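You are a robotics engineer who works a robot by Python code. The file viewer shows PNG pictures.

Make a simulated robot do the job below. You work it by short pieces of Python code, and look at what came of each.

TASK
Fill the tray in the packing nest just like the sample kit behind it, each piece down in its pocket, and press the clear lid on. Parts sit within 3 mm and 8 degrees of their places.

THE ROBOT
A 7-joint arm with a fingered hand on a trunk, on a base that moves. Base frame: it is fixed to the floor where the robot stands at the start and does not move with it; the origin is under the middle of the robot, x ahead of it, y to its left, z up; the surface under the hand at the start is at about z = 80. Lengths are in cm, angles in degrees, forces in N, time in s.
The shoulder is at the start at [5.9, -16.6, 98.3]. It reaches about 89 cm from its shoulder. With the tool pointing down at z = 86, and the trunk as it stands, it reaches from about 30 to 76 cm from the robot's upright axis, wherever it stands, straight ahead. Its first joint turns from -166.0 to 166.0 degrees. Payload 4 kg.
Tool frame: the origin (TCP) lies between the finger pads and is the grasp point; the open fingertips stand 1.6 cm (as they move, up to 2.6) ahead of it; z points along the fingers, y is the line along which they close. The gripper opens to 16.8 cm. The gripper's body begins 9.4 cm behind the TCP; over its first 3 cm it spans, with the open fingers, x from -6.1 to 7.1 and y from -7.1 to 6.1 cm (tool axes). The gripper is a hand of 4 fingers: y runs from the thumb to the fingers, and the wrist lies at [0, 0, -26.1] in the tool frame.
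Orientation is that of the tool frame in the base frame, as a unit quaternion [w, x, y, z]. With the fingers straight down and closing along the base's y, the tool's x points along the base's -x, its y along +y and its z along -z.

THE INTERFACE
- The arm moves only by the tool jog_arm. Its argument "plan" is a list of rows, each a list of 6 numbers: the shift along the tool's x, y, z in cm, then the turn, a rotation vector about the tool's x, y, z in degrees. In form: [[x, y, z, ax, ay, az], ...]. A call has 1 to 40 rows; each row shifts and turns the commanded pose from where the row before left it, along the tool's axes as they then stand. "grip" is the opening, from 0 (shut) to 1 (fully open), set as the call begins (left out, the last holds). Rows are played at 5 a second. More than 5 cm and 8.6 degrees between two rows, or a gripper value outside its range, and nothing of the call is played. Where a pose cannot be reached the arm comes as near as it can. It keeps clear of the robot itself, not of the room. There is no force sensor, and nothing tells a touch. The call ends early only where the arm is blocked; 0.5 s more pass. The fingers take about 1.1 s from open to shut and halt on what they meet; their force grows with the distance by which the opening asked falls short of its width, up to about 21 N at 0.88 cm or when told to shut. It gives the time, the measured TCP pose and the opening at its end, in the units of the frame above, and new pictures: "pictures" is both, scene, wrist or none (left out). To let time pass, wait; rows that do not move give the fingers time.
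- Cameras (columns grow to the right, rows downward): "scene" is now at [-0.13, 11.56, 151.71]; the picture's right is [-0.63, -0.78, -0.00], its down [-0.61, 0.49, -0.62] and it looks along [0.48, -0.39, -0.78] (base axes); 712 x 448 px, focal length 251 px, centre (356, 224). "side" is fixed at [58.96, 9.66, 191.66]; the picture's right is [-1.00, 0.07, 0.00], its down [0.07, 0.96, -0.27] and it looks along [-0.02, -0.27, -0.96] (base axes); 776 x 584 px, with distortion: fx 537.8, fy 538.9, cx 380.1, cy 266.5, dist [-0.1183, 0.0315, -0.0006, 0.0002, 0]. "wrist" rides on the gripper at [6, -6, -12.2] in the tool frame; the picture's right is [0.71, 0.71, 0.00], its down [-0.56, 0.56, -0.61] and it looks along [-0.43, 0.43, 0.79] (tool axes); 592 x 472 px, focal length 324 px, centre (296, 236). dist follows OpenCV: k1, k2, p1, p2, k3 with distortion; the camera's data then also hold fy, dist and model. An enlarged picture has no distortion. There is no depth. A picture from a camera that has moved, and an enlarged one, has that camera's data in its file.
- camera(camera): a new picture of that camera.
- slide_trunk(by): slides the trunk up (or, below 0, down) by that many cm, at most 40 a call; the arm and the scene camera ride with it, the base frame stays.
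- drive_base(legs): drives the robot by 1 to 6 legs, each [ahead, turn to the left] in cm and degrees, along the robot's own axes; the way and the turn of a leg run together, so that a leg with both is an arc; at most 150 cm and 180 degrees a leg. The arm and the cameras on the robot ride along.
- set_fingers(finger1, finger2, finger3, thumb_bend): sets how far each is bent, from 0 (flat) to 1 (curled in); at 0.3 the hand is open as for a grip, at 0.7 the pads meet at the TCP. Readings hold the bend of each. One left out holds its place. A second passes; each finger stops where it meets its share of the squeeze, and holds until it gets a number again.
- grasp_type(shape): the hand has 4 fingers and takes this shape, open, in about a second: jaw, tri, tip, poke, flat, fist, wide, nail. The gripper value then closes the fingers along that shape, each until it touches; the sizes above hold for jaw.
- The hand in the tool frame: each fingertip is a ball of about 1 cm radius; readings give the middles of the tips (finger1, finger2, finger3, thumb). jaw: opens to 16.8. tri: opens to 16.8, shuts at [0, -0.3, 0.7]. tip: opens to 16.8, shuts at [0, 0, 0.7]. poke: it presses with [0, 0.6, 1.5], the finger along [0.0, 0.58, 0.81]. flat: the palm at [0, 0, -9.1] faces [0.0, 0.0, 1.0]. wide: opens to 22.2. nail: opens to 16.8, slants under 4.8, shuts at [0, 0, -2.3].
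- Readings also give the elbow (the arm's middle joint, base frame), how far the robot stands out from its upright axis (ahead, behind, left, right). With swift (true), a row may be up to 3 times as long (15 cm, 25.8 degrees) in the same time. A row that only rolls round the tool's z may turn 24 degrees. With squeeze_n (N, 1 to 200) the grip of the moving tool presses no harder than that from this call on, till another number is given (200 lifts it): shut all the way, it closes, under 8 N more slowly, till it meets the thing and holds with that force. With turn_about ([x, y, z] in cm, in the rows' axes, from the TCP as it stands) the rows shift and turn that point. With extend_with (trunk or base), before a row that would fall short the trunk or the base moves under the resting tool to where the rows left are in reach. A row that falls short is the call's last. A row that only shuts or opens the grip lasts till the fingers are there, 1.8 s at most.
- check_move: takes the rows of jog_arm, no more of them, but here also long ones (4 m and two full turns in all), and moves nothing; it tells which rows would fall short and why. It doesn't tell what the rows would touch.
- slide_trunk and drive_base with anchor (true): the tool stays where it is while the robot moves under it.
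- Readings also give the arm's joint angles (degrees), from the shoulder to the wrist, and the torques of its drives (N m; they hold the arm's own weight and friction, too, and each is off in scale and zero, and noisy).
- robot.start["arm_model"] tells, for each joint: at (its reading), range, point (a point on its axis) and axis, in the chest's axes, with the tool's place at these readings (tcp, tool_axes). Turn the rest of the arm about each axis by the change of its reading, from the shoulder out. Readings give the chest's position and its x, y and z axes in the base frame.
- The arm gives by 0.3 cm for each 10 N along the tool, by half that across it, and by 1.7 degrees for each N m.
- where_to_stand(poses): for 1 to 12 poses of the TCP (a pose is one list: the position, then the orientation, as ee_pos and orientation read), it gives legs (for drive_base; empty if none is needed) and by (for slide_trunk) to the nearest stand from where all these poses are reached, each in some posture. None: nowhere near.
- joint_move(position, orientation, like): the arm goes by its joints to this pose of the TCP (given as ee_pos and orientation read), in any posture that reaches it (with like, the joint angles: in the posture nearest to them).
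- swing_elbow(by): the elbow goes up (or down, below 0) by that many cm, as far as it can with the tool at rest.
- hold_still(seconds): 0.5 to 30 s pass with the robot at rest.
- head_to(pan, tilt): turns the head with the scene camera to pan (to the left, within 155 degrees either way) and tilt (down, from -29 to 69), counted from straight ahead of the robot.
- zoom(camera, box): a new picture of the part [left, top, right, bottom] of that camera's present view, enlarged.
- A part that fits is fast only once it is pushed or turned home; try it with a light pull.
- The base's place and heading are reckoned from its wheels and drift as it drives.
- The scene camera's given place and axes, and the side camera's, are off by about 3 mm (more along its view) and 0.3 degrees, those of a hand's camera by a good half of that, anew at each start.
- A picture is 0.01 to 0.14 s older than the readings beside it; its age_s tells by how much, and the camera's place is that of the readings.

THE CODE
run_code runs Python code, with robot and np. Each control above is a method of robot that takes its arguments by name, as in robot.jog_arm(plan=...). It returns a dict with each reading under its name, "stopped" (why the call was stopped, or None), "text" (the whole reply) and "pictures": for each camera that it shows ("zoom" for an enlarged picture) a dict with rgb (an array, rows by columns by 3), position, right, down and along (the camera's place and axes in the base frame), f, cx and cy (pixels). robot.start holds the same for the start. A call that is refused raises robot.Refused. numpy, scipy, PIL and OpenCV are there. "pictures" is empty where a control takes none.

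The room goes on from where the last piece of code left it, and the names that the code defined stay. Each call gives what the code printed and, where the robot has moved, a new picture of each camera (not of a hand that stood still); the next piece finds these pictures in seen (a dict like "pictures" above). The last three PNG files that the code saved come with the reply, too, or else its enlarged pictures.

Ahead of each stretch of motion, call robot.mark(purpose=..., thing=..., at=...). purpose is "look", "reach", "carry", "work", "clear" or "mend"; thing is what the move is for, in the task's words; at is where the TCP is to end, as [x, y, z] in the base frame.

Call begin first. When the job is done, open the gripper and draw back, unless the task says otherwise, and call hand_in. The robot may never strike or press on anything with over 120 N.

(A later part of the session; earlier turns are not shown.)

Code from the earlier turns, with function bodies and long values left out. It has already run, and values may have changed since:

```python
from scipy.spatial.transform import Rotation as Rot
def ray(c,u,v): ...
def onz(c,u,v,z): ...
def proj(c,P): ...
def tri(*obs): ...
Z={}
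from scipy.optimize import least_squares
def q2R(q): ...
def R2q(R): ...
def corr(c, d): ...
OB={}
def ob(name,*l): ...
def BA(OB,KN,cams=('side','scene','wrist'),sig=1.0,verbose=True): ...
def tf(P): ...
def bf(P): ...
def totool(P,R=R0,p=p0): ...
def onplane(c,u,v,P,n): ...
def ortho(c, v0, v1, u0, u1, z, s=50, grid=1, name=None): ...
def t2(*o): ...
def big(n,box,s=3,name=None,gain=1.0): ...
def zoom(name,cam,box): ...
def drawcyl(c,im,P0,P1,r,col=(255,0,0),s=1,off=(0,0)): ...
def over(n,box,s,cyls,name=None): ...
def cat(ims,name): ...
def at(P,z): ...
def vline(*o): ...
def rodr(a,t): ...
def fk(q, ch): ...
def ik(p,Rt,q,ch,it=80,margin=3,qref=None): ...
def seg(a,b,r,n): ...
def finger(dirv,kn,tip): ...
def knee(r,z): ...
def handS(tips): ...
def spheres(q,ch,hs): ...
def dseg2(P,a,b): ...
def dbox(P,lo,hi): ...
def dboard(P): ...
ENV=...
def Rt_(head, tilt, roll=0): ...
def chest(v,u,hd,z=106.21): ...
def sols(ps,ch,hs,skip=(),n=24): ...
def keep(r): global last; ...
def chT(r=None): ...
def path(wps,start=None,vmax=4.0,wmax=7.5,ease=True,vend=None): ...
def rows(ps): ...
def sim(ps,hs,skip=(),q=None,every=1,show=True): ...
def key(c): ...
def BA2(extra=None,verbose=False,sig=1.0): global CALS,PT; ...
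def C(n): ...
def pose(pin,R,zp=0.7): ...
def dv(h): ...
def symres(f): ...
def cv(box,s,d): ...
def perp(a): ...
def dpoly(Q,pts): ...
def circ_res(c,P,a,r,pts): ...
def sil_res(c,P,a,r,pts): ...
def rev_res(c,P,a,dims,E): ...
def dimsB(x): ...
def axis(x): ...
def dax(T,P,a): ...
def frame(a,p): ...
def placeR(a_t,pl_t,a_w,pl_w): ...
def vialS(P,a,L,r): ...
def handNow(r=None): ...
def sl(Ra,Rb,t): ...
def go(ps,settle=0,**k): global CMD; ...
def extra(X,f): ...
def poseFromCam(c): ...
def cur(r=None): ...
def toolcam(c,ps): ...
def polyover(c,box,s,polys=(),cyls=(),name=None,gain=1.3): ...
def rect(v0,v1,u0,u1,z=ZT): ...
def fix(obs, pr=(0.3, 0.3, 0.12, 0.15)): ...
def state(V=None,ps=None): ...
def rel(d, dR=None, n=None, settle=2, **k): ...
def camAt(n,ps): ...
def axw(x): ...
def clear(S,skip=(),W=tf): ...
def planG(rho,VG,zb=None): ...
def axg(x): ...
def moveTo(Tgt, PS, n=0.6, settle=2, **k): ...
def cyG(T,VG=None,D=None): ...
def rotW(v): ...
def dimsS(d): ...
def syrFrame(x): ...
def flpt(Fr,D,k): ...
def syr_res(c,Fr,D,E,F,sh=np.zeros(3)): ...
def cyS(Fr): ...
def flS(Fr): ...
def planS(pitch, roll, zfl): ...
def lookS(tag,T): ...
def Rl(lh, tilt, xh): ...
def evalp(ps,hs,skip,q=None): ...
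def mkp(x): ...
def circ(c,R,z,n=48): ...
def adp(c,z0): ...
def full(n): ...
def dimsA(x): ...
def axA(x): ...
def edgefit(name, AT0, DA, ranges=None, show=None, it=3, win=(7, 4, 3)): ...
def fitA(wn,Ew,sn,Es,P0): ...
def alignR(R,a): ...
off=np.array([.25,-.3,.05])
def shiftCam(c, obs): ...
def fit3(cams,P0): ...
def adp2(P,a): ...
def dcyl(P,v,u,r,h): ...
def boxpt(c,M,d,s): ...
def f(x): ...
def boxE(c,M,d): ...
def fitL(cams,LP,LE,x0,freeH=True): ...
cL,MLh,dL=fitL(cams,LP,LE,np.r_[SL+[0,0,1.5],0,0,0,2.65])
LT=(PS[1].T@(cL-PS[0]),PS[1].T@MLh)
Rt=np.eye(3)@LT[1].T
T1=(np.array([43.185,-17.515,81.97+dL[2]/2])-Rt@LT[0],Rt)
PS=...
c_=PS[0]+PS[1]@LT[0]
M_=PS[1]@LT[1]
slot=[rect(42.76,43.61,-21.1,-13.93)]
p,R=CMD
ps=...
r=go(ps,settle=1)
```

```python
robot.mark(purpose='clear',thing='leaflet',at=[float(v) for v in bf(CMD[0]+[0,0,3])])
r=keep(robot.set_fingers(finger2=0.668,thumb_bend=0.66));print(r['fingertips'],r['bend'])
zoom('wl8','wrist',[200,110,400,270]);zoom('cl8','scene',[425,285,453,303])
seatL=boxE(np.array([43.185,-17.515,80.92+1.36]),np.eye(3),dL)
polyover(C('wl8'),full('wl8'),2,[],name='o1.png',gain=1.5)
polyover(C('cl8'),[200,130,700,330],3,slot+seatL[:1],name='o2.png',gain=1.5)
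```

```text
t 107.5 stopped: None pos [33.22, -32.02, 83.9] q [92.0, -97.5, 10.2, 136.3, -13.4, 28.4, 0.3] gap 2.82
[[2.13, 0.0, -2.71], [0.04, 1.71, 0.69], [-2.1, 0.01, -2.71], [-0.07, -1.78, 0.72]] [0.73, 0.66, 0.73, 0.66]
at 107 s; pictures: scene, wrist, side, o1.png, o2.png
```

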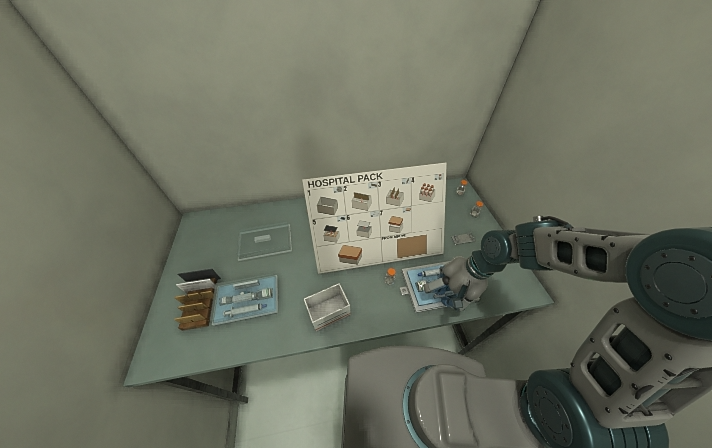

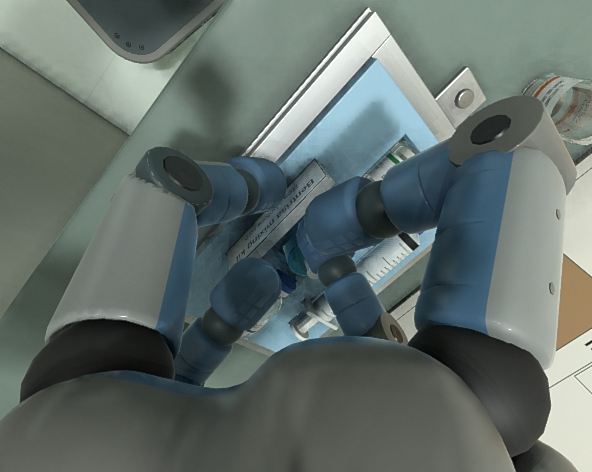

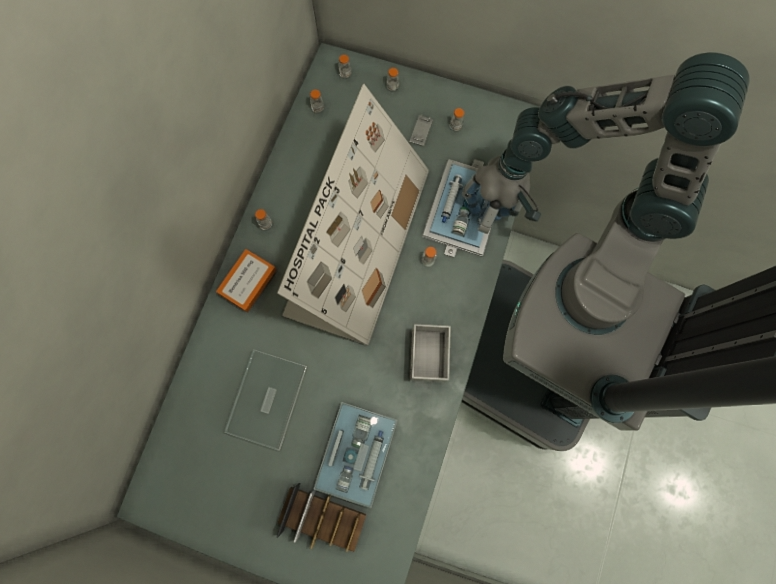

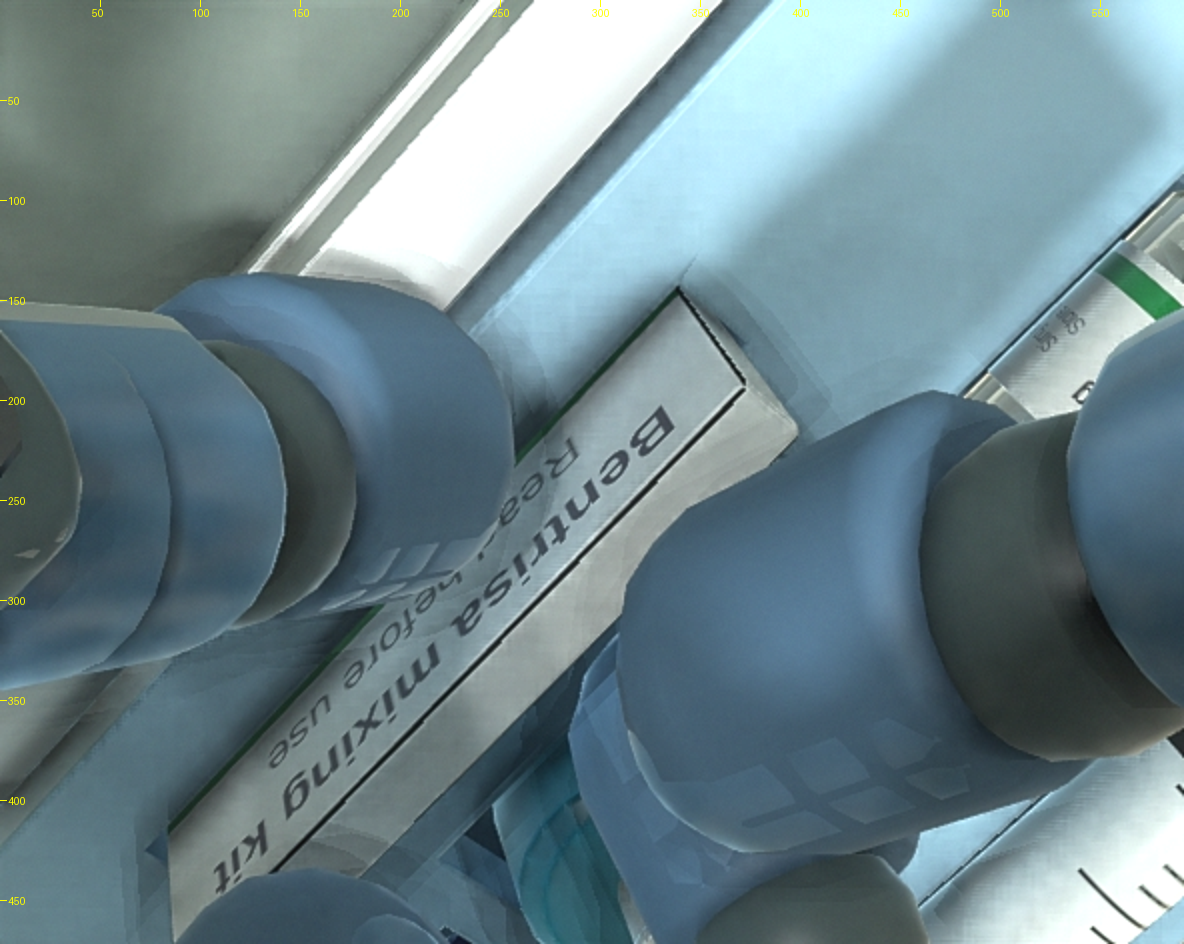

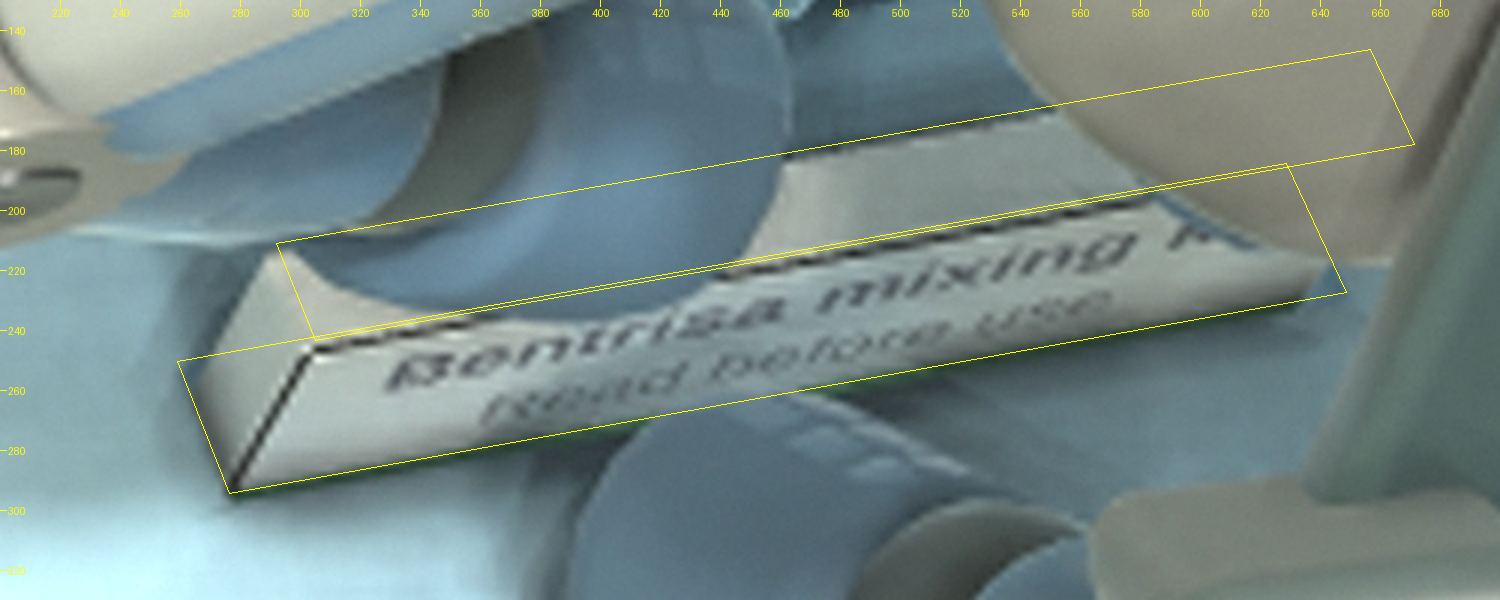

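```python
zoom('sL1','side',[195,343,345,456]);zoom('cL1','scene',[228,218,300,263]);zoom('sS1','side',[280,396,436,513]);zoom('cS1','scene',[203,272,287,325])
big('sL1',full('sL1'),2,'o1.png',gain=2.0);big('cL1',full('cL1'),2,'o2.png',gain=2.0)
cat([big('sS1',full('sS1'),1,gain=1.3),big('cS1',full('cS1'),1,gain=1.3)],'o3.png')
print([ (k,v['cam']) for k,v in Z.items()][:80])
print({k:len(OB[k]) for k in ['L1','L2','L3','L4','H1','H2']})
```

```text
[('nest_side', 'side'), ('nest_scene', 'scene'), ('nest_wrist', 'wrist'), ('samp_side', 'side'), ('samp_scene', 'scene'), ('right_scene', 'scene'), ('hand_side', 'side'), ('hand_scene', 'scene'), ('right_side', 'side'), ('lid_side', 'side'), ('lid_scene', 'scene'), ('leaf_side', 'side'), ('far_side', 'side'), ('board_side', 'side'), ('board_scene', 'scene'), ('box_side', 'side'), ('box_scene', 'scene'), ('blue_side', 'side'), ('robot_side', 'side'), ('robot_scene', 'scene'), ('f_wrist', 'wrist'), ('f_side', 'side'), ('f_scene', 'scene'), ('syr_wrist', 'wrist'), ('ad_wrist', 'wrist'), ('syr_scene', 'scene'), ('t1_side', 'side'), ('t2_scene', 'scene'), ('t3_wrist', 'wrist'), ('nest1_scene', 'scene'), ('lid1_scene', 'scene'), ('right1_scene', 'scene'), ('syr1_wrist', 'wrist'), ('nest1_wrist', 'wrist'), ('blue2_wrist', 'wrist'), ('lid2_wrist', 'wrist'), ('hand2_side', 'side'), ('blue3_wrist', 'wrist'), ('blue4_wrist', 'wrist'), ('blue5_wrist', 'wrist'), ('blue6_wrist', 'wrist'), ('blue7_wrist', 'wrist'), ('blue8_wrist', 'wrist'), ('pk8_wrist', 'wrist'), ('pk8b_wrist', 'wrist'), ('pk8c_wrist', 'wrist'), ('pk8_scene', 'scene'), ('w9_wrist', 'wrist'), ('s9_scene', 'scene'), ('w10_wrist', 'wrist'), ('s10_scene', 'scene'), ('w10b_wrist', 'wrist'), ('s10b_scene', 'scene'), ('w11_wrist', 'wrist'), ('s11_scene', 'scene'), ('g1_wrist', 'wrist'),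 ('nest2_side', 'side'), ('nest2_scene', 'scene'), ('g1_side', 'side'), ('g2_wrist', 'wrist'), ('g2_side', 'side'), ('g2_scene', 'scene'), ('g3_wrist', 'wrist'), ('g3_scene', 'scene'), ('g4_wrist', 'wrist'), ('g5_wrist', 'wrist'), ('g5b_wrist', 'wrist'), ('g5_scene', 'scene'), ('g5_side', 'side'), ('g6_wrist', 'wrist'), ('g6b_wrist', 'wrist'), ('g6_scene', 'scene'), ('g6_side', 'side'), ('g7b_wrist', 'wrist'), ('g7_scene', 'scene'), ('g7_side', 'side'), ('g7_wrist', 'wrist'), ('g8b_wrist', 'wrist'), ('g8_scene', 'scene'), ('g8_side', 'side')]
{'L1': 3, 'L2': 3, 'L3': 3, 'L4': 4, 'H1': 4, 'H2': 4}
at 107 s; pictures: o1.png, o2.png, o3.png
```

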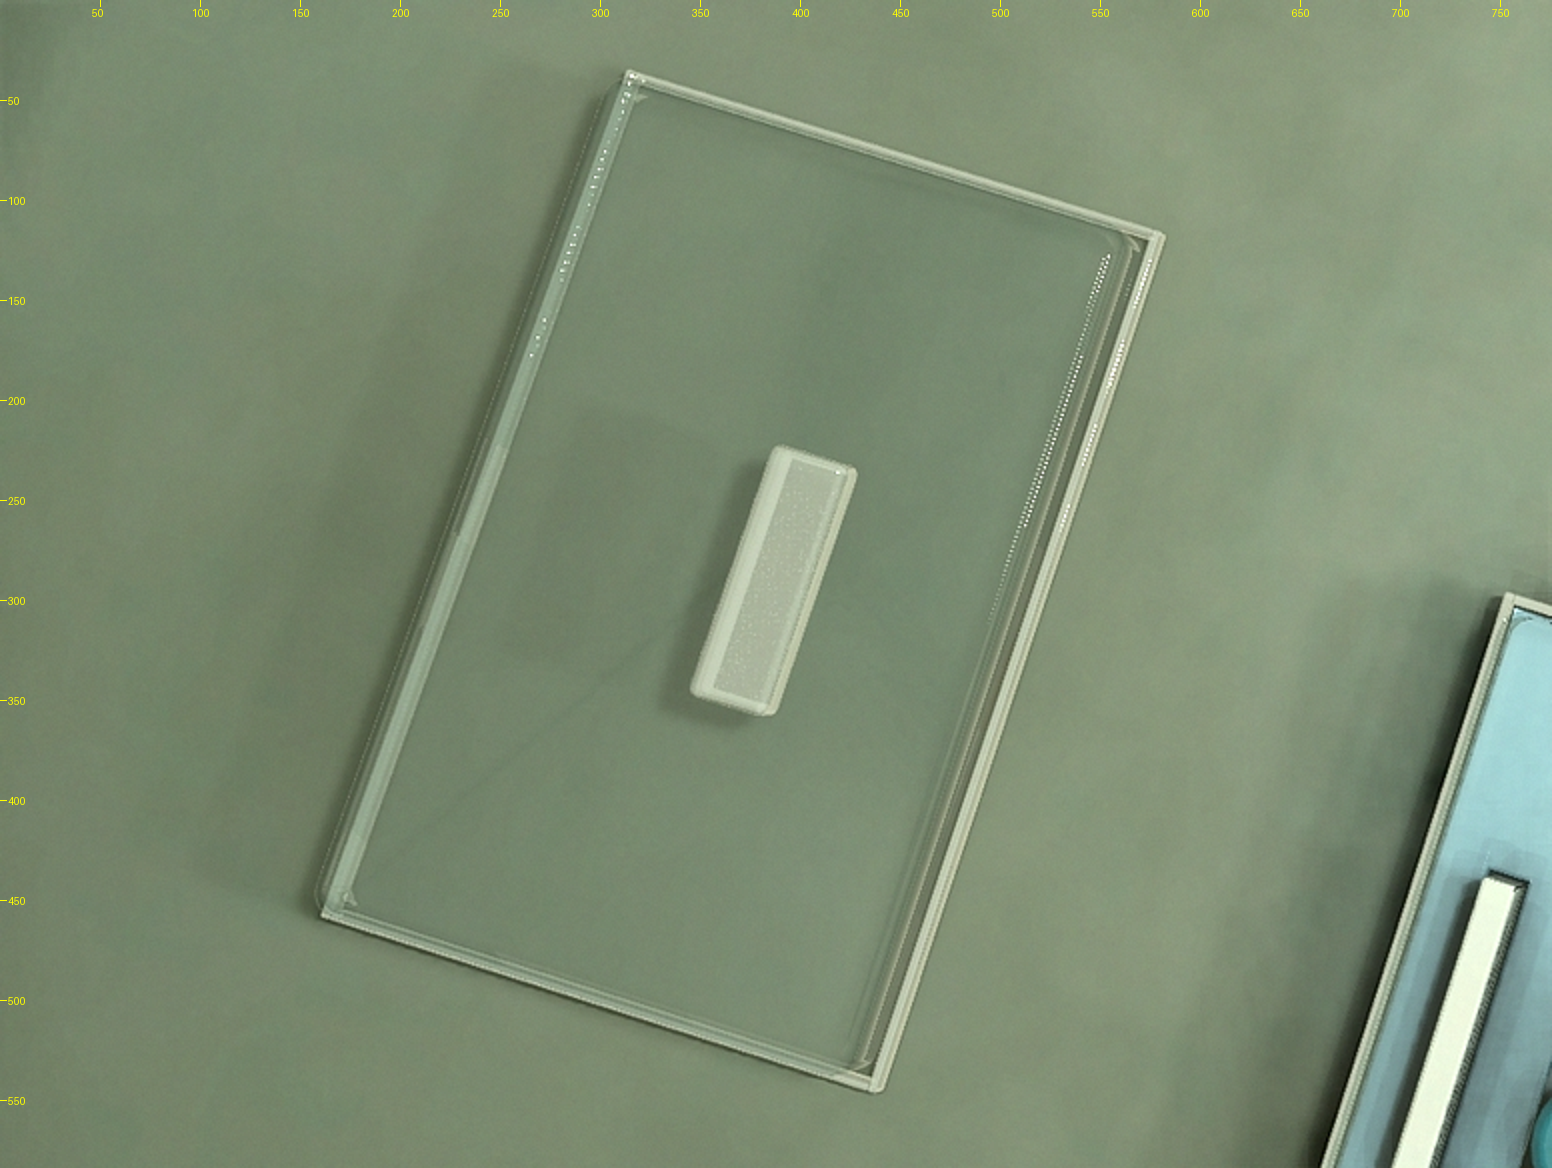

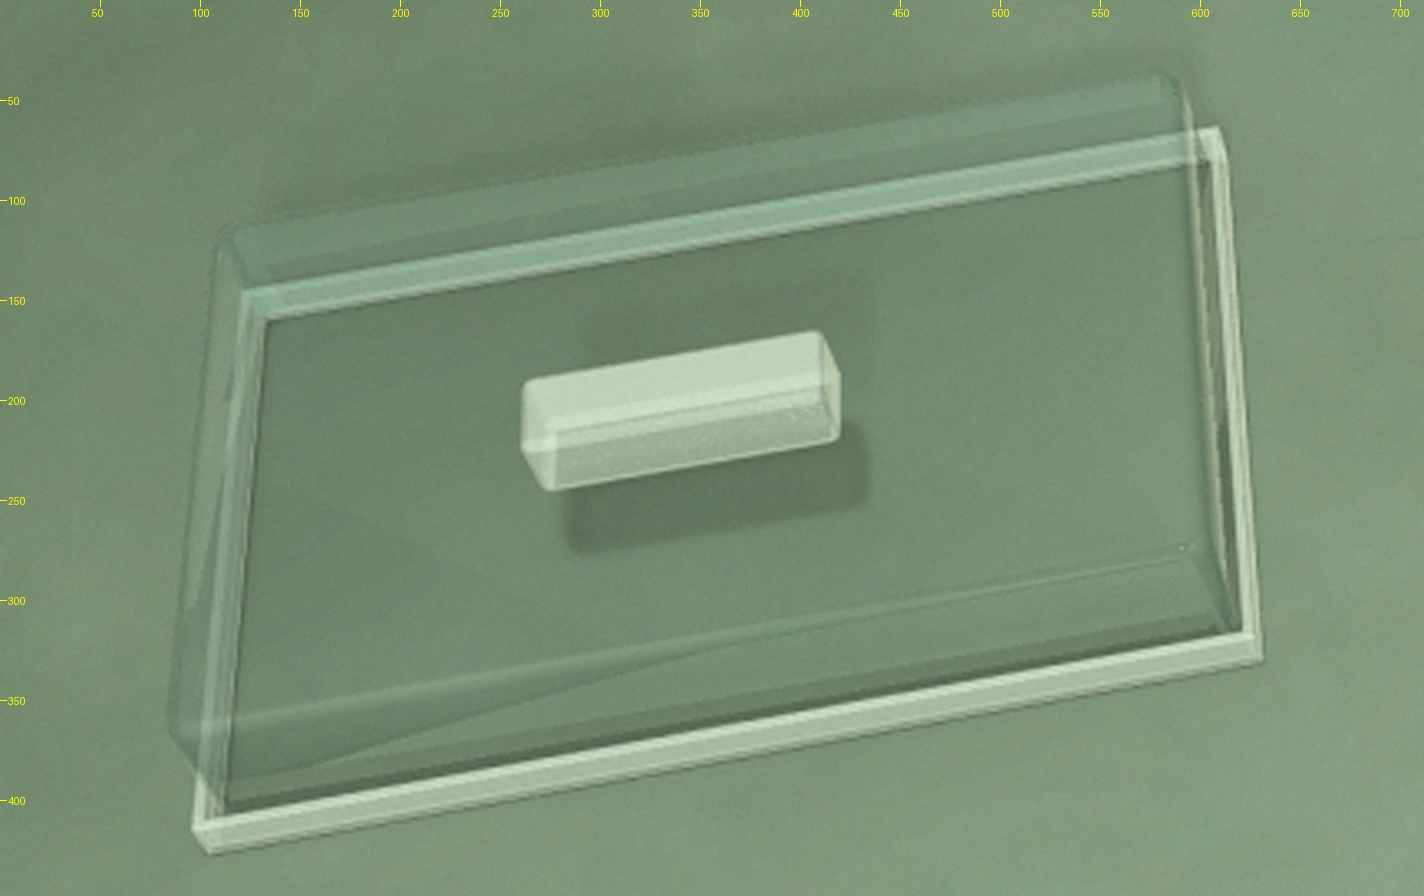

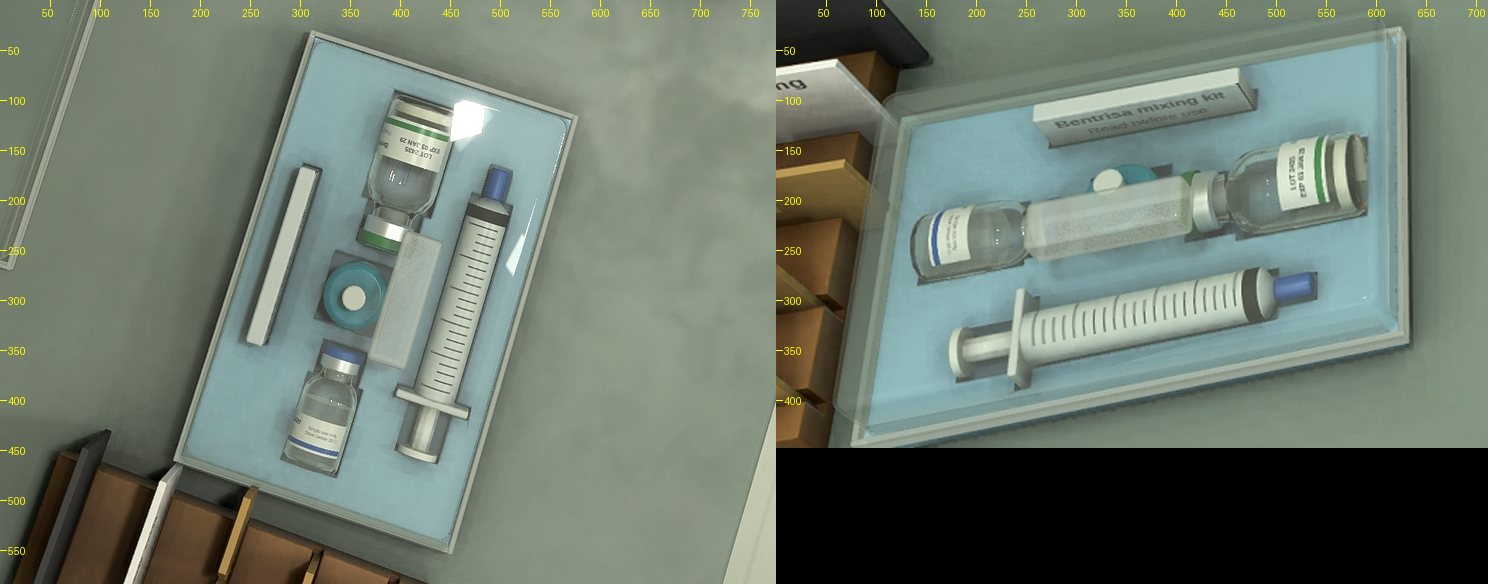

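```python
zoom('sL2','side',[250,384,290,416]);zoom('cL2','scene',[250,230,276,247])
big('sL2',[130,0,650,584],2,'o1.png',gain=2.5);big('cL2',full('cL2'),2,'o2.png',gain=2.5)
print(Z['lid2_wrist']['rgb'].shape);big('lid2_wrist',full('lid2_wrist'),2,'o3.png',gain=2.0)
```

```text
(472, 592, 3)
at 107 s; pictures: o1.png, o2.png, o3.png
```

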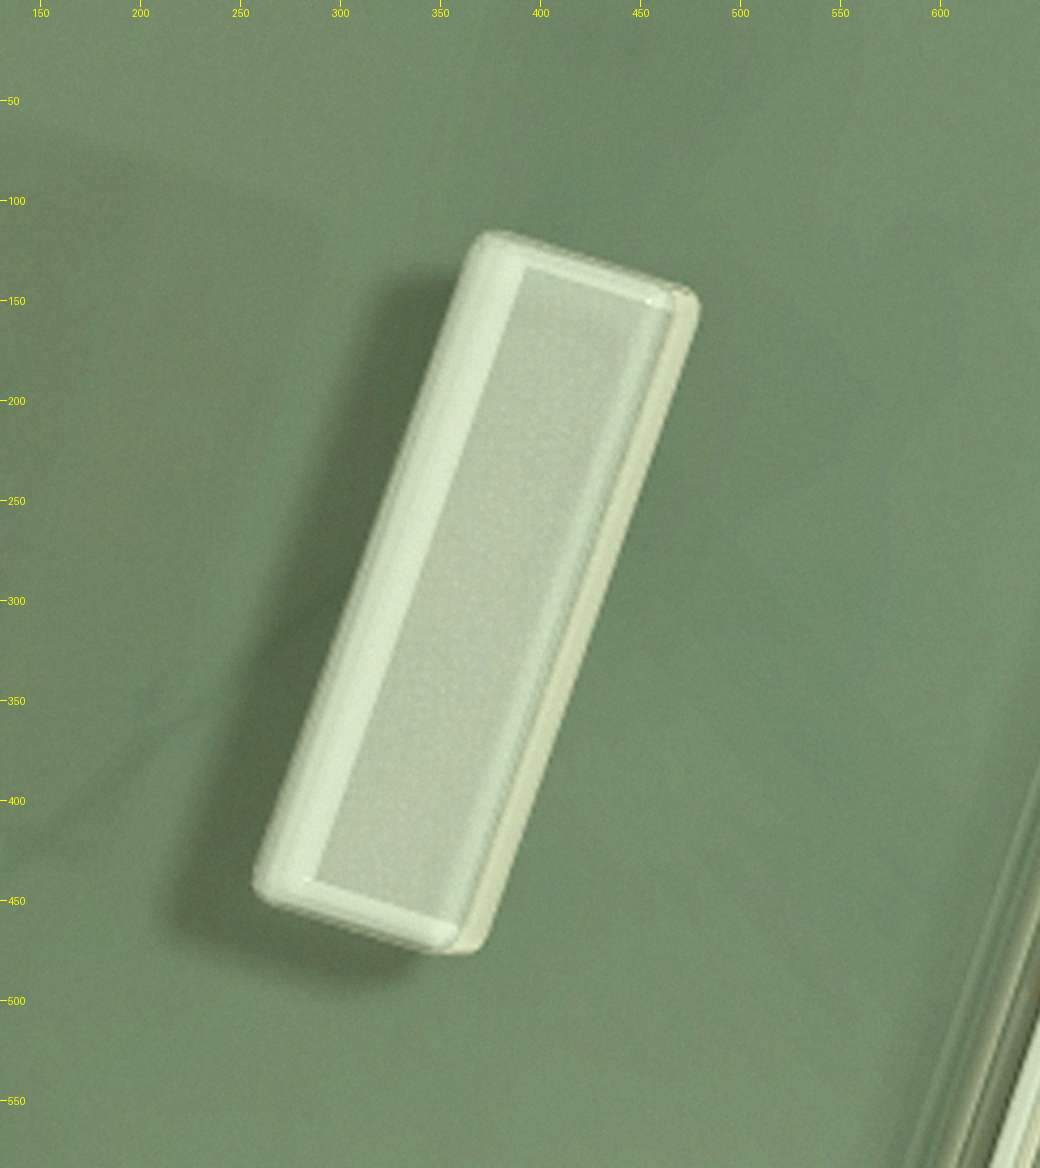

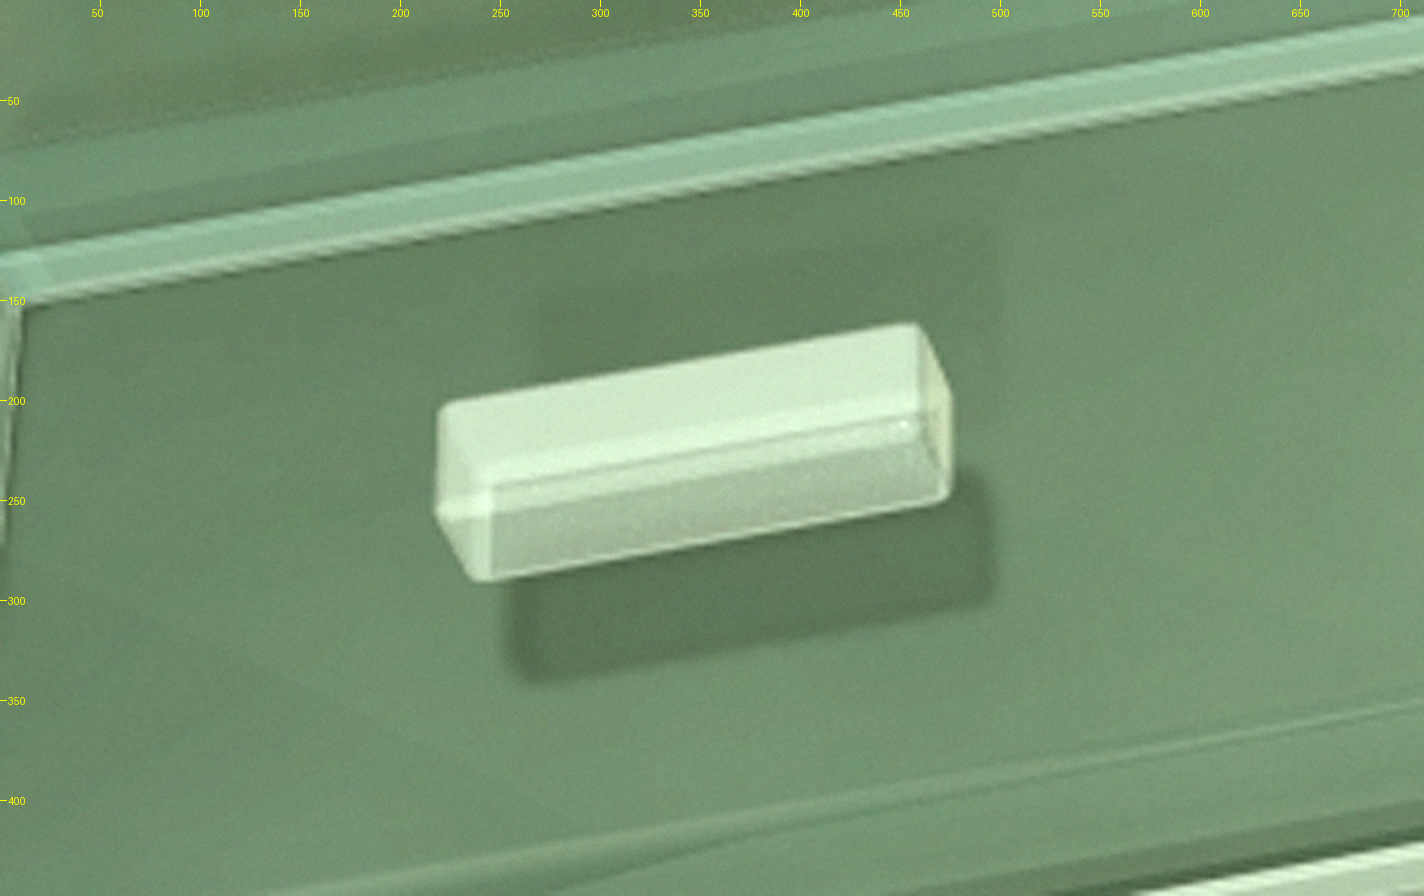

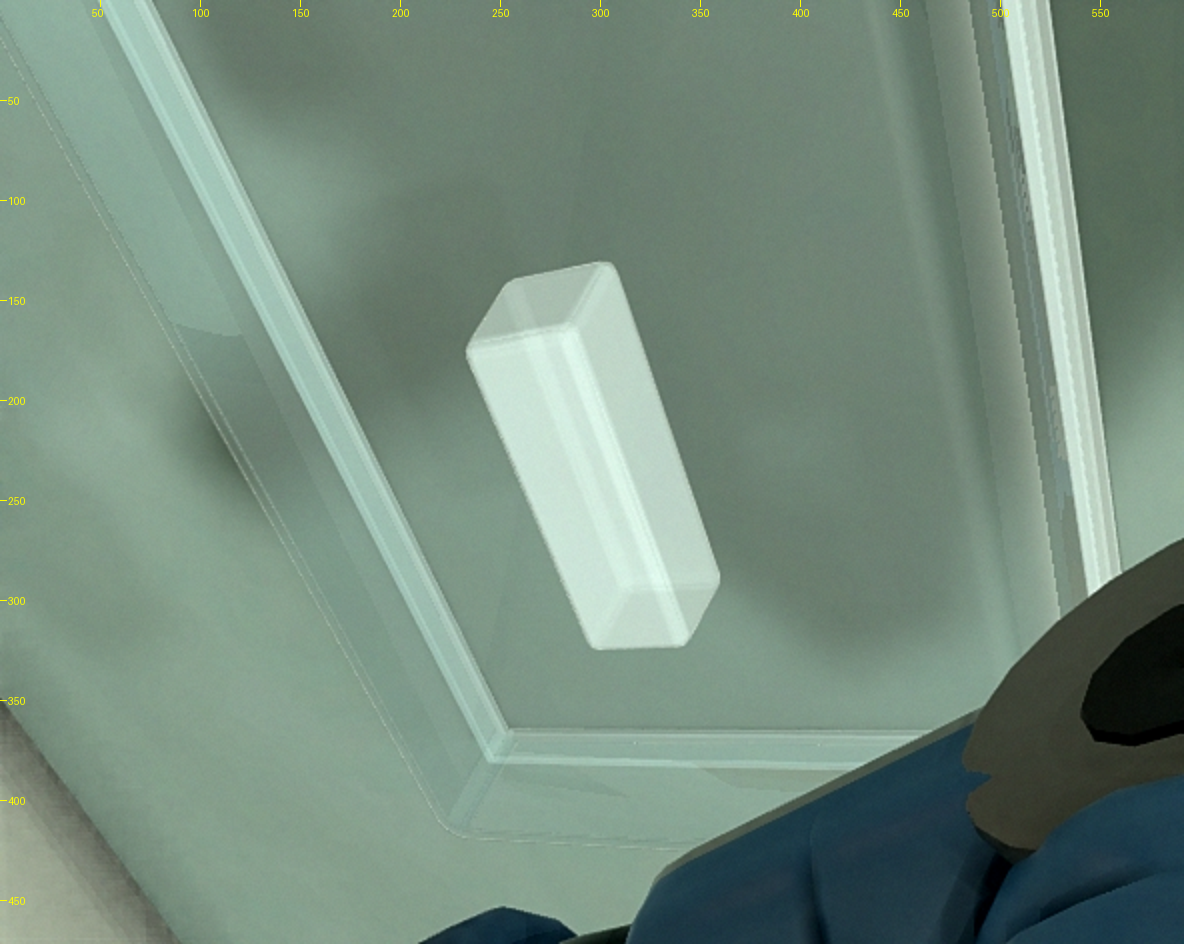

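```python
from scipy.spatial import ConvexHull
SG=np.array([(a,b,c) for a in(1,-1) for b in(1,-1) for c in(1,-1)],float)
def hullres(c,cen,M,d,rr,pts):
    Pw=cen+(SG*(np.array(d)/2-rr))@M.T;q=proj(c,bf(Pw));h=ConvexHull(q)
    w=(bf(cen)-c['position'])@c['along'];pts=np.array(pts,float)
    dist=(pts@h.equations[:,:2].T+h.equations[:,2]).max(1)
    return dist-rr*c['f']/w
def lineres(c,a,b,pts):
    a,b=proj(c,bf(np.array([a,b])));e=(b-a)/np.linalg.norm(b-a);return (np.array(pts,float)-a)@[-e[1],e[0]]
HS={'sL2':np.array([(464,270),(262,850),(520,233),(680,283),(694,335),(489,928),(285,910),(420,950)])/2+[130,0],
'cL2':np.array([(470,397),(890,324),(930,342),(946,376),(954,410),(953,480),(920,506),(510,579),(465,567),(443,532),(436,490),(438,425)])/2,
'lid2_wrist':np.array([(530,276),(590,263),(625,290),(712,555),(712,598),(694,630),(670,647),(610,650),(582,625),(476,380),(475,335),(498,295)])/2}
RS_={'sL1':np.array([(660,78),(1130,222),(1158,262),(893,1062),(850,1086),(350,926),(330,880),(615,100)])/2,
'cL1':np.array([(280,284),(1170,134),(1229,200),(1260,600),(1230,667),(250,849),(194,800),(239,330)])/2}
def f(x):
    M=rotW([0,0,x[2]]);r=[]
    rim=np.r_[x[:2],x[3]+x[6]/2];hc=np.r_[x[:2],0]+M@[x[7],x[8],x[9]-x[12]/2]
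    for n,p in HS.items():
        c=dict(C(n))
        if n=='lid2_wrist':c['position']=c['position']+x[14:17]
        r.append(hullres(c,hc,M,x[10:13],.15,p)*(0.5 if n=='sL2' else 1))
    for n,p in RS_.items(): r.append(hullres(C(n),rim,M,x[4:7],.05,p)*1.5)
    g=lambda a,b,z:np.r_[x[:2],x[3]]+M@[a*(x[4]/2-x[13]),b*(x[5]/2-x[13]),z]
    r.append(lineres(C('cL1'),g(1,1,0),g(1,-1,0),np.array([(300,316),(1180,167)])/2))
    r.append(lineres(C('cL1'),g(1,1,0),g(-1,1,0),np.array([(264,360),(229,780)])/2))
    r.append(lineres(C('cL1'),g(-1,1,x[6]),g(-1,-1,x[6]),np.array([(260,809),(1200,637)])/2))
    r.append(x[14:17]/.1);r.append([(x[3]-80.1)/.05])
    return np.concatenate(r)
s=least_squares(f,[73.39,35.7,2.5,80.1,11.75,17.5,.7,-1.2,0,84.35,1.6,5,1.25,.25,0,0,0],loss='soft_l1');LX=s.x
print(dict(zip('V U yaw z0 W L h hv hu htop hw hl hh wall'.split(),LX.round(3))),LX[14:],s.fun.round(1))
def lidE(o,M):
    # o: middle of the rim's underside
    return boxE(o+M@[0,0,LX[6]/2],M,LX[4:7])+boxE(o+M@[LX[7],LX[8],LX[9]-LX[3]-LX[12]/2],M,LX[10:13])
LO_=np.r_[LX[:2],LX[3]];MLid=rotW([0,0,LX[2]])
polyover(C('cL1'),full('cL1'),2,lidE(LO_,MLid),name='o1.png',gain=2);polyover(C('lid2_wrist'),full('lid2_wrist'),2,lidE(LO_,MLid),name='o2.png',gain=2)
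```

```text
{'V': np.float64(73.434), 'U': np.float64(35.754), 'yaw': np.float64(2.371), 'z0': np.float64(80.014), 'W': np.float64(11.797), 'L': np.float64(17.545), 'h': np.float64(0.653), 'hv': np.float64(-1.203), 'hu': np.float64(-0.023), 'htop': np.float64(84.409), 'hw': np.float64(1.55), 'hl': np.float64(4.995), 'hh': np.float64(1.379), 'wall': np.float64(0.287)} [-0.06 -0.02  0.01] [-0.1  0.1  0.3  0.1  0.5  0.1  0.9  0.3 -0.2  0.2 -0.1  0.3  0.3 -0.3 -0.5  0.2 -0.6  0.8 -0.5  0.  -0.4  0.2  1.4 -0.6 -0.3 -0.6 -0.3  0.2 -0.7  1.2 -0.9
  0.1  0.2 -0.5 -0.2 -0.5  0.2 -0.2  1.2 -1.  -0.1  0.2 -1.   1.6 -0.3  2.   0.3 -0.6  0.2  0.1  0.7 -0.4  0.3 -0.3 -0.6 -0.2  0.1 -1.7]
at 107 s; pictures: o1.png, o2.png
```

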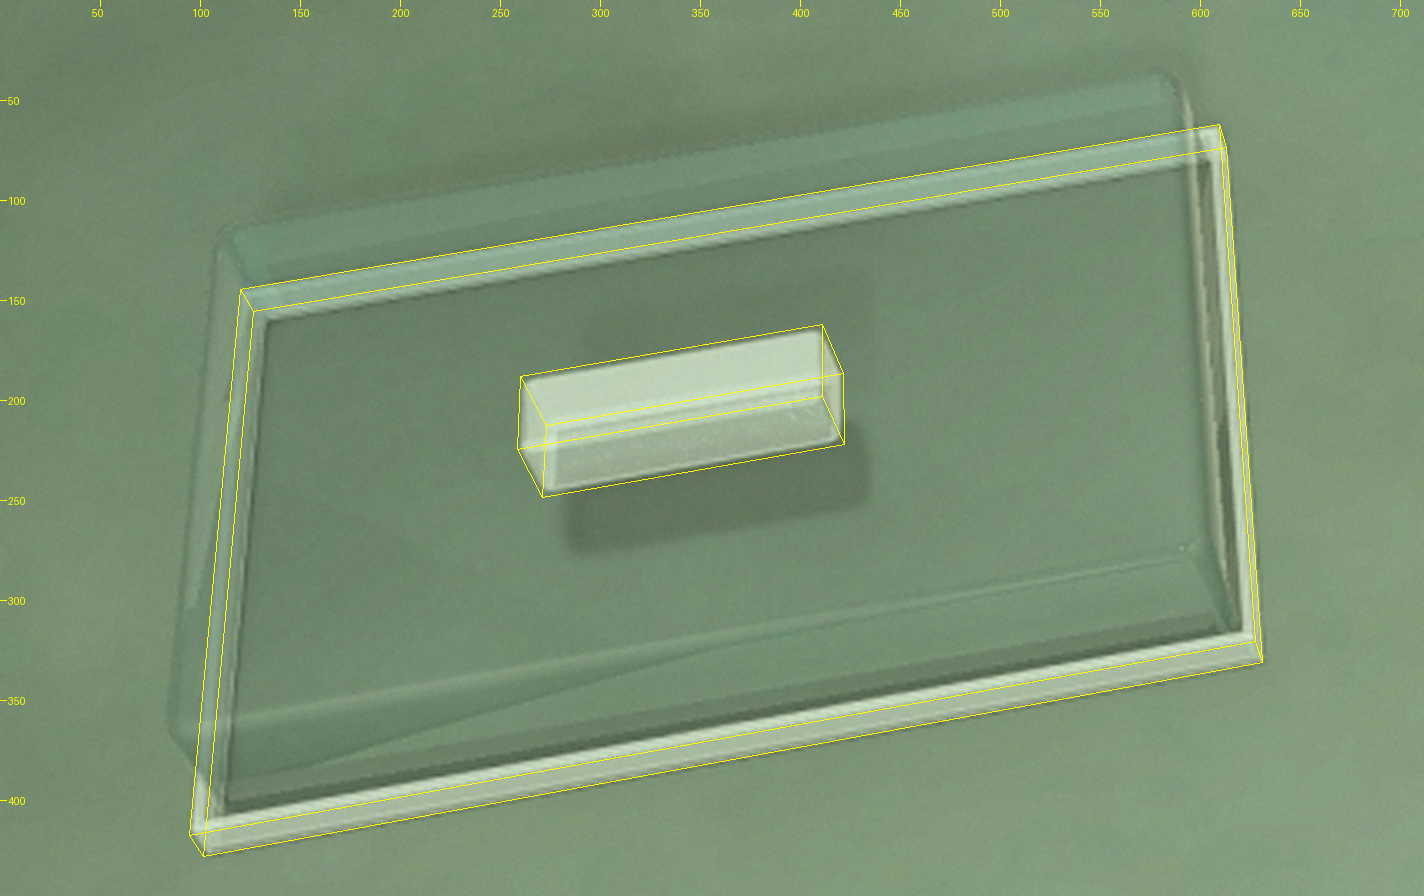

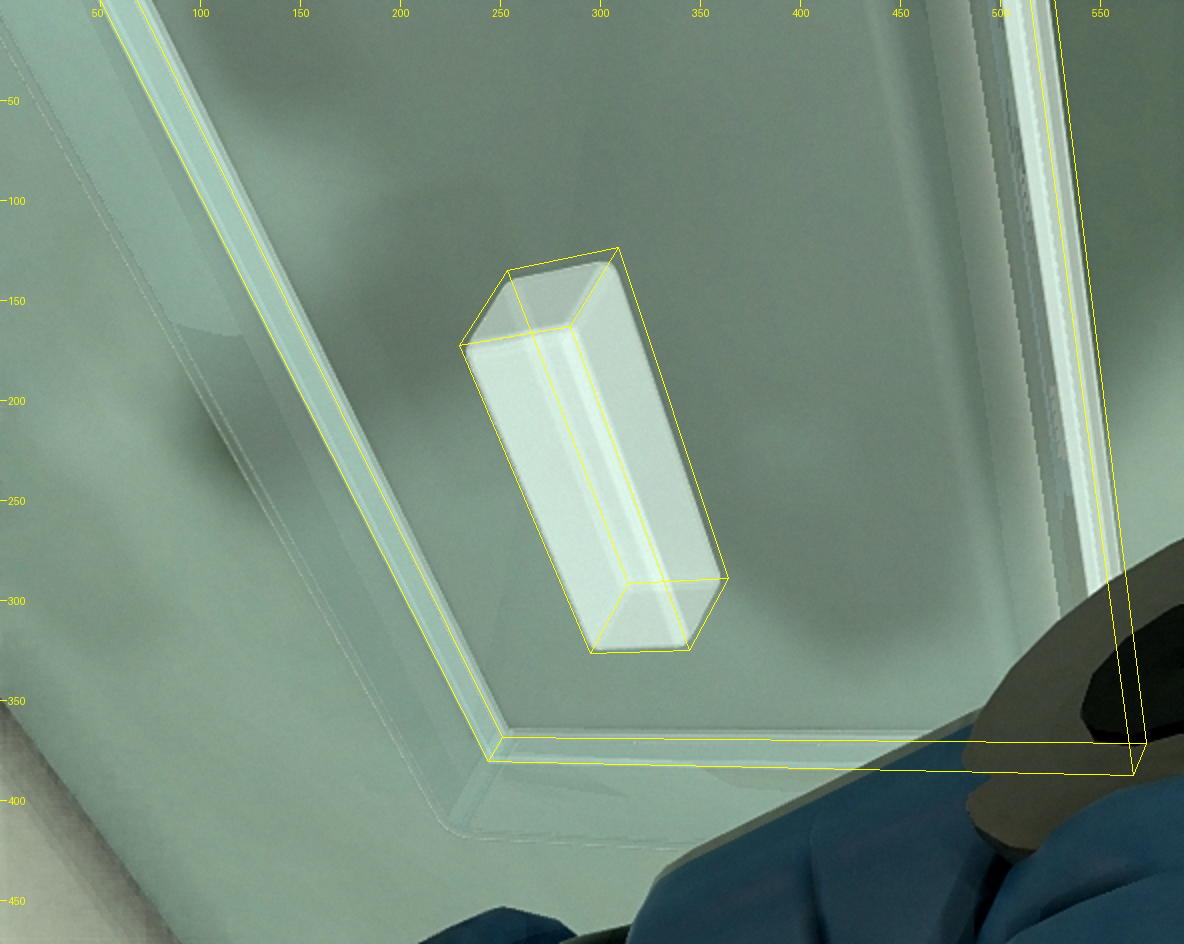

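```python
HC=LO_+MLid@[LX[7],LX[8],0];HC[2]=LX[9];print(HC)
RV=lambda h:Rt_(h,0,180)
RG_=RV(270+LX[2]);GH=(np.r_[HC[:2],83.03+1.3+0.7],RG_)
p0,R0=CMD
ENV.pop('leaf',None)
ENV['leafIn']=lambda P:np.linalg.norm(np.maximum(0,np.abs(P-[43.18,-17.45,82.28])-[.31,3.47,1.36]),axis=1)
wps=[(p0+[0,0,2.3],R0),(np.array([44.5,-11.5,91.5]),sl(R0,RV(115),.8)),(np.array([48,4,95.]),RV(155)),(np.array([53,22,96.]),RV(200)),(np.array([63,33.5,94.]),RV(240)),(GH[0]+off+[-.5,0,5],RV(268)),(GH[0]+off+[0,0,3.0],RG_)]
ps=path(wps,start=CMD,vmax=4.4,wmax=8.0)
hs=handNow();q=sim(ps,hs,skip=())
c=robot.check_move(plan=rows(ps));print(c['text'])
```

```text
[72.23 35.68 84.41]
0 [ 43.27 -16.81  83.92] True [ 92. -97.  10. 136. -14.  28.  -0.] (11.9, 'leafIn') [(-0.23, 'adIn'), (-0.12, 'nubIn')]
1 [ 43.27 -16.81  85.84] True [ 92. -97.   7. 135. -14.  33.   1.] (13.81, 'leafIn') [(0.47, 'leafIn'), (0.88, 'nubIn')]
2 [ 43.46 -16.    88.46] True [ 90. -99.   3. 133. -12.  40.  -1.] (16.58, 'leafIn') [(2.84, 'leafIn'), (3.47, 'nubIn')]
3 [ 43.94 -13.91  90.25] True [  85. -103.    0.  131.   -8.   46.   -1.] (18.5, 'leafIn') [(4.6, 'leafIn'), (5.04, 'greenIn')]
4 [ 44.49 -11.56  91.47] True [  80. -108.   -1.  128.   -4.   51.   -2.] (19.26, 'wallR') [(6.09, 'leafIn'), (6.14, 'greenIn')]
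5 [44.99 -9.32 92.36] True [  77. -109.   -1.  126.   -3.   53.   -5.] (19.33, 'wallR') [(7.03, 'or0'), (7.42, 'greenIn')]
6 [45.54 -6.83 93.13] True [  73. -111.   -0.  124.   -2.   55.   -8.] (19.48, 'wallR') [(6.35, 'or0'), (8.63, 'greenIn')]
7 [46.12 -4.15 93.78] True [  69. -112.    1.  121.   -2.   57.  -11.] (19.74, 'wallR') [(6.42, 'or0'), (10.07, 'greenIn')]
8 [46.75 -1.34 94.31] True [  65. -113.    3.  118.   -1.   59.  -14.] (20.12, 'wallR') [(7.16, 'or0'), (11.41, 'carton')]
9 [47.41  1.54 94.73] True [  60. -113.    5.  115.   -1.   60.  -17.] (19.77, 'board') [(7.95, 'or0'), (9.25, 'carton')]
10 [48.1   4.41 95.04] True [  56. -113.    7.  111.   -0.   62.  -22.] (19.33, 'board') [(7.53, 'carton'), (8.9, 'or0')]
11 [48.81  7.46 95.3 ] True [  51. -112.   10.  107.   -0.   63.  -26.] (18.85, 'board') [(6.57, 'carton'), (9.75, 'board')]
12 [49.55 10.7  95.54] True [  46. -110.   13.  102.   -0.   65.  -30.] (18.33, 'board') [(6.65, 'carton'), (9.04, 'board')]
13 [50.34 13.99 95.74] True [  41. -108.   17.   97.   -0.   66.  -35.] (17.74, 'board') [(6.83, 'carton'), (8.39, 'board')]
14 [51.23 17.2  95.89] True [  36. -105.   20.   91.   -0.   68.  -41.] (17.05, 'board') [(7.08, 'carton'), (7.75, 'board')]
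15 [52.24 20.2  95.98] True [  31. -101.   24.   86.   -0.   70.  -47.] (16.28, 'board') [(7.31, 'carton'), (7.77, 'board')]
16 [53.43 22.89 95.99] True [ 26. -97.  27.  81.  -0.  72. -54.] (15.65, 'board') [(7.75, 'carton'), (9.12, 'board')]
17 [54.99 25.6  95.82] True [ 21. -93.  31.  75.  -0.  74. -62.] (15.06, 'board') [(8.63, 'board'), (8.95, 'carton')]
18 [56.87 28.28 95.48] True [ 16. -87.  36.  68.  -0.  76. -70.] (14.61, 'board') [(7.9, 'board'), (8.36, 'sample')]
19 [58.96 30.66 95.02] True [ 10. -80.  40.  62.  -0.  78. -78.] (14.33, 'board') [(7.83, 'sample'), (8.37, 'board')]
20 [61.17 32.53 94.48] True [  5. -74.  44.  56.  -0.  80. -87.] (14.09, 'board') [(7.35, 'sample'), (9.1, 'board')]
21 [63.4  33.64 93.89] True [  0. -67.  48.  51.  -0.  81. -97.] (13.64, 'board') [(7.3, 'sample'), (7.87, 'board')]
22 [66.11 34.4  93.2 ] True [  -4.  -60.   52.   46.   -0.   83. -107.] (13.02, 'board') [(7.26, 'board'), (7.46, 'lidh')]
23 [69.   35.01 92.24] True [ -10.  -51.   56.   40.   -0.   84. -118.] (11.61, 'board') [(5.83, 'lidh'), (7.12, 'lid')]
24 [71.33 35.34 90.85] True [ -15.  -44.   60.   35.   -0.   85. -128.] (10.15, 'board') [(4.43, 'lidh'), (5.73, 'lid')]
25 [72.25 35.38 89.29] True [ -16.  -41.   63.   33.   -0.   84. -135.] (9.14, 'board') [(2.94, 'lidh'), (4.17, 'lid')]
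26 [72.48 35.38 88.08] True [ -16.  -42.   64.   33.   -0.   83. -137.] (8.55, 'board') [(1.71, 'lidh'), (2.96, 'lid')]
every row is in reach
fingertips at the last pose, as now bent (base frame): [[79.6, 2.7, 90.6], [78.7, 5.3, 87.2], [81.0, 6.7, 90.6], [82.0, 4.1, 87.2]]
at 107 s; pictures: scene, wrist, side
```

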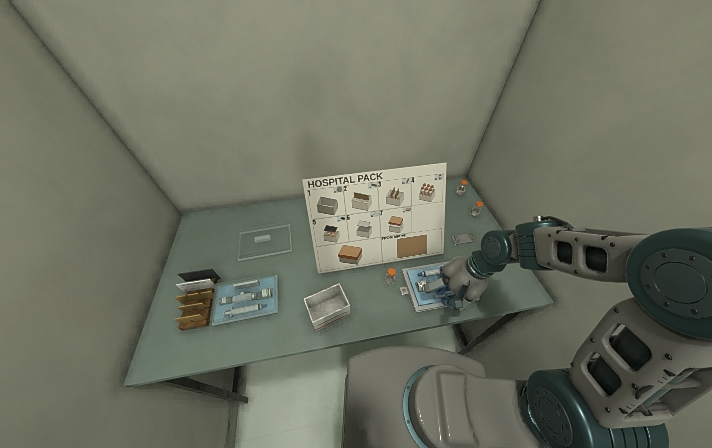

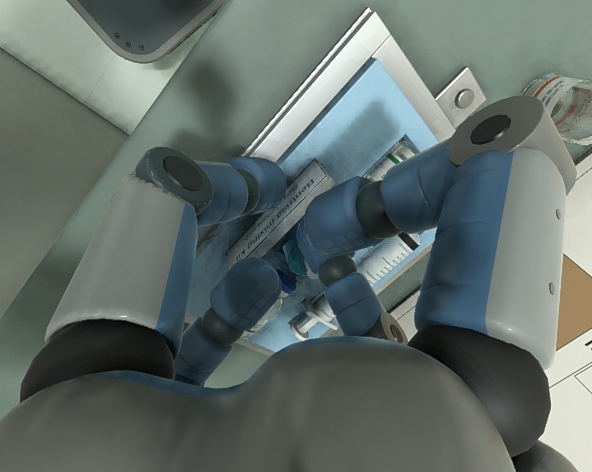

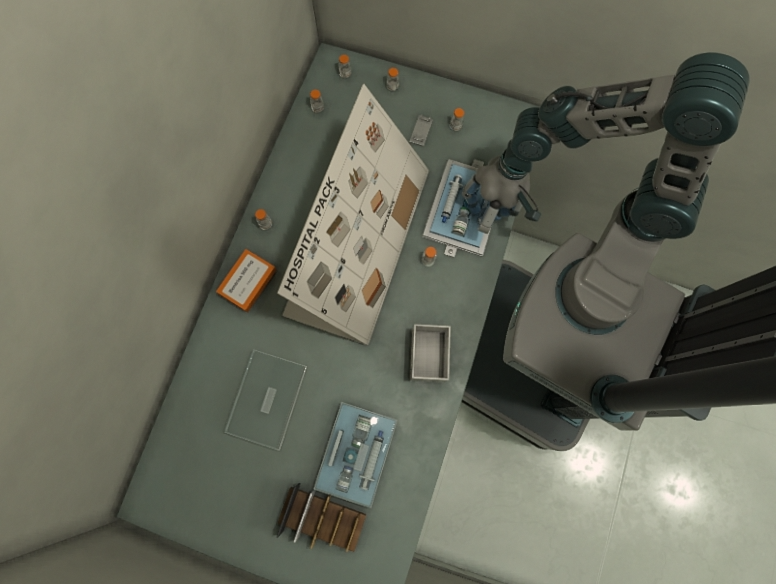

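```python
wps=[(p0+[-0.1,0,2.4],R0),(np.array([44.8,-11.5,90.5]),sl(R0,RV(115),.8)),(np.array([48.8,4,93.]),RV(155)),(np.array([54.5,21.5,93.6]),RV(200)),(np.array([64,32.5,92.4]),RV(240)),(GH[0]+off+[-.7,-.1,4.6],RV(268)),(GH[0]+off+[0,0,2.8],RG_)]
ps=path(wps,start=CMD,vmax=4.4,wmax=8.2)
res,q=evalp(ps,hs,());print(len(ps),all(r_[0] for r_ in res),min(r_[1] for r_ in res),min(r_[2] for r_ in res[4:-3]))
robot.mark(purpose='reach',thing='lid',at=[float(v) for v in bf(GH[0])])
r=go(ps,settle=0,squeeze_n=10)
r=keep(robot.set_fingers(finger1=0.555,finger3=0.555,finger2=0.628,thumb_bend=0.628));print(r['fingertips'],r['bend'])
zoom('wL3','wrist',[190,90,410,266]);zoom('sn12','side',[405,150,535,265]);zoom('cn12','scene',[390,252,494,318])
polyover(C('wL3'),full('wL3'),2,lidE(LO_,MLid),name='o1.png',gain=1.6)
cat([big('sn12',full('sn12'),1),big('cn12',full('cn12'),1)],'o2.png')
```

```text
26 True (8.49, 'board') (4.39, 'carton')
t 113.0 stopped: None pos [80.2, 4.64, 87.52] q [-16.9, -40.7, 63.1, 34.2, -0.6, 83.0, -137.0] gap 2.82
at [72.1  35.51 87.58] err [-0.39  0.13 -0.3 ] [-0.    0.31  0.23] chest z 105.0
t 114.2 stopped: None pos [80.19, 4.63, 87.53] q [-16.8, -40.9, 63.0, 34.3, -0.5, 82.9, -136.9] gap 2.8
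[[1.47, 0.04, -2.51], [-0.03, 2.63, 0.68], [-1.54, -0.05, -2.22], [0.04, -2.51, 0.63]] [0.75, 0.62, 0.75, 0.62]
at 114 s; pictures: scene, wrist, side, o1.png, o2.png
```

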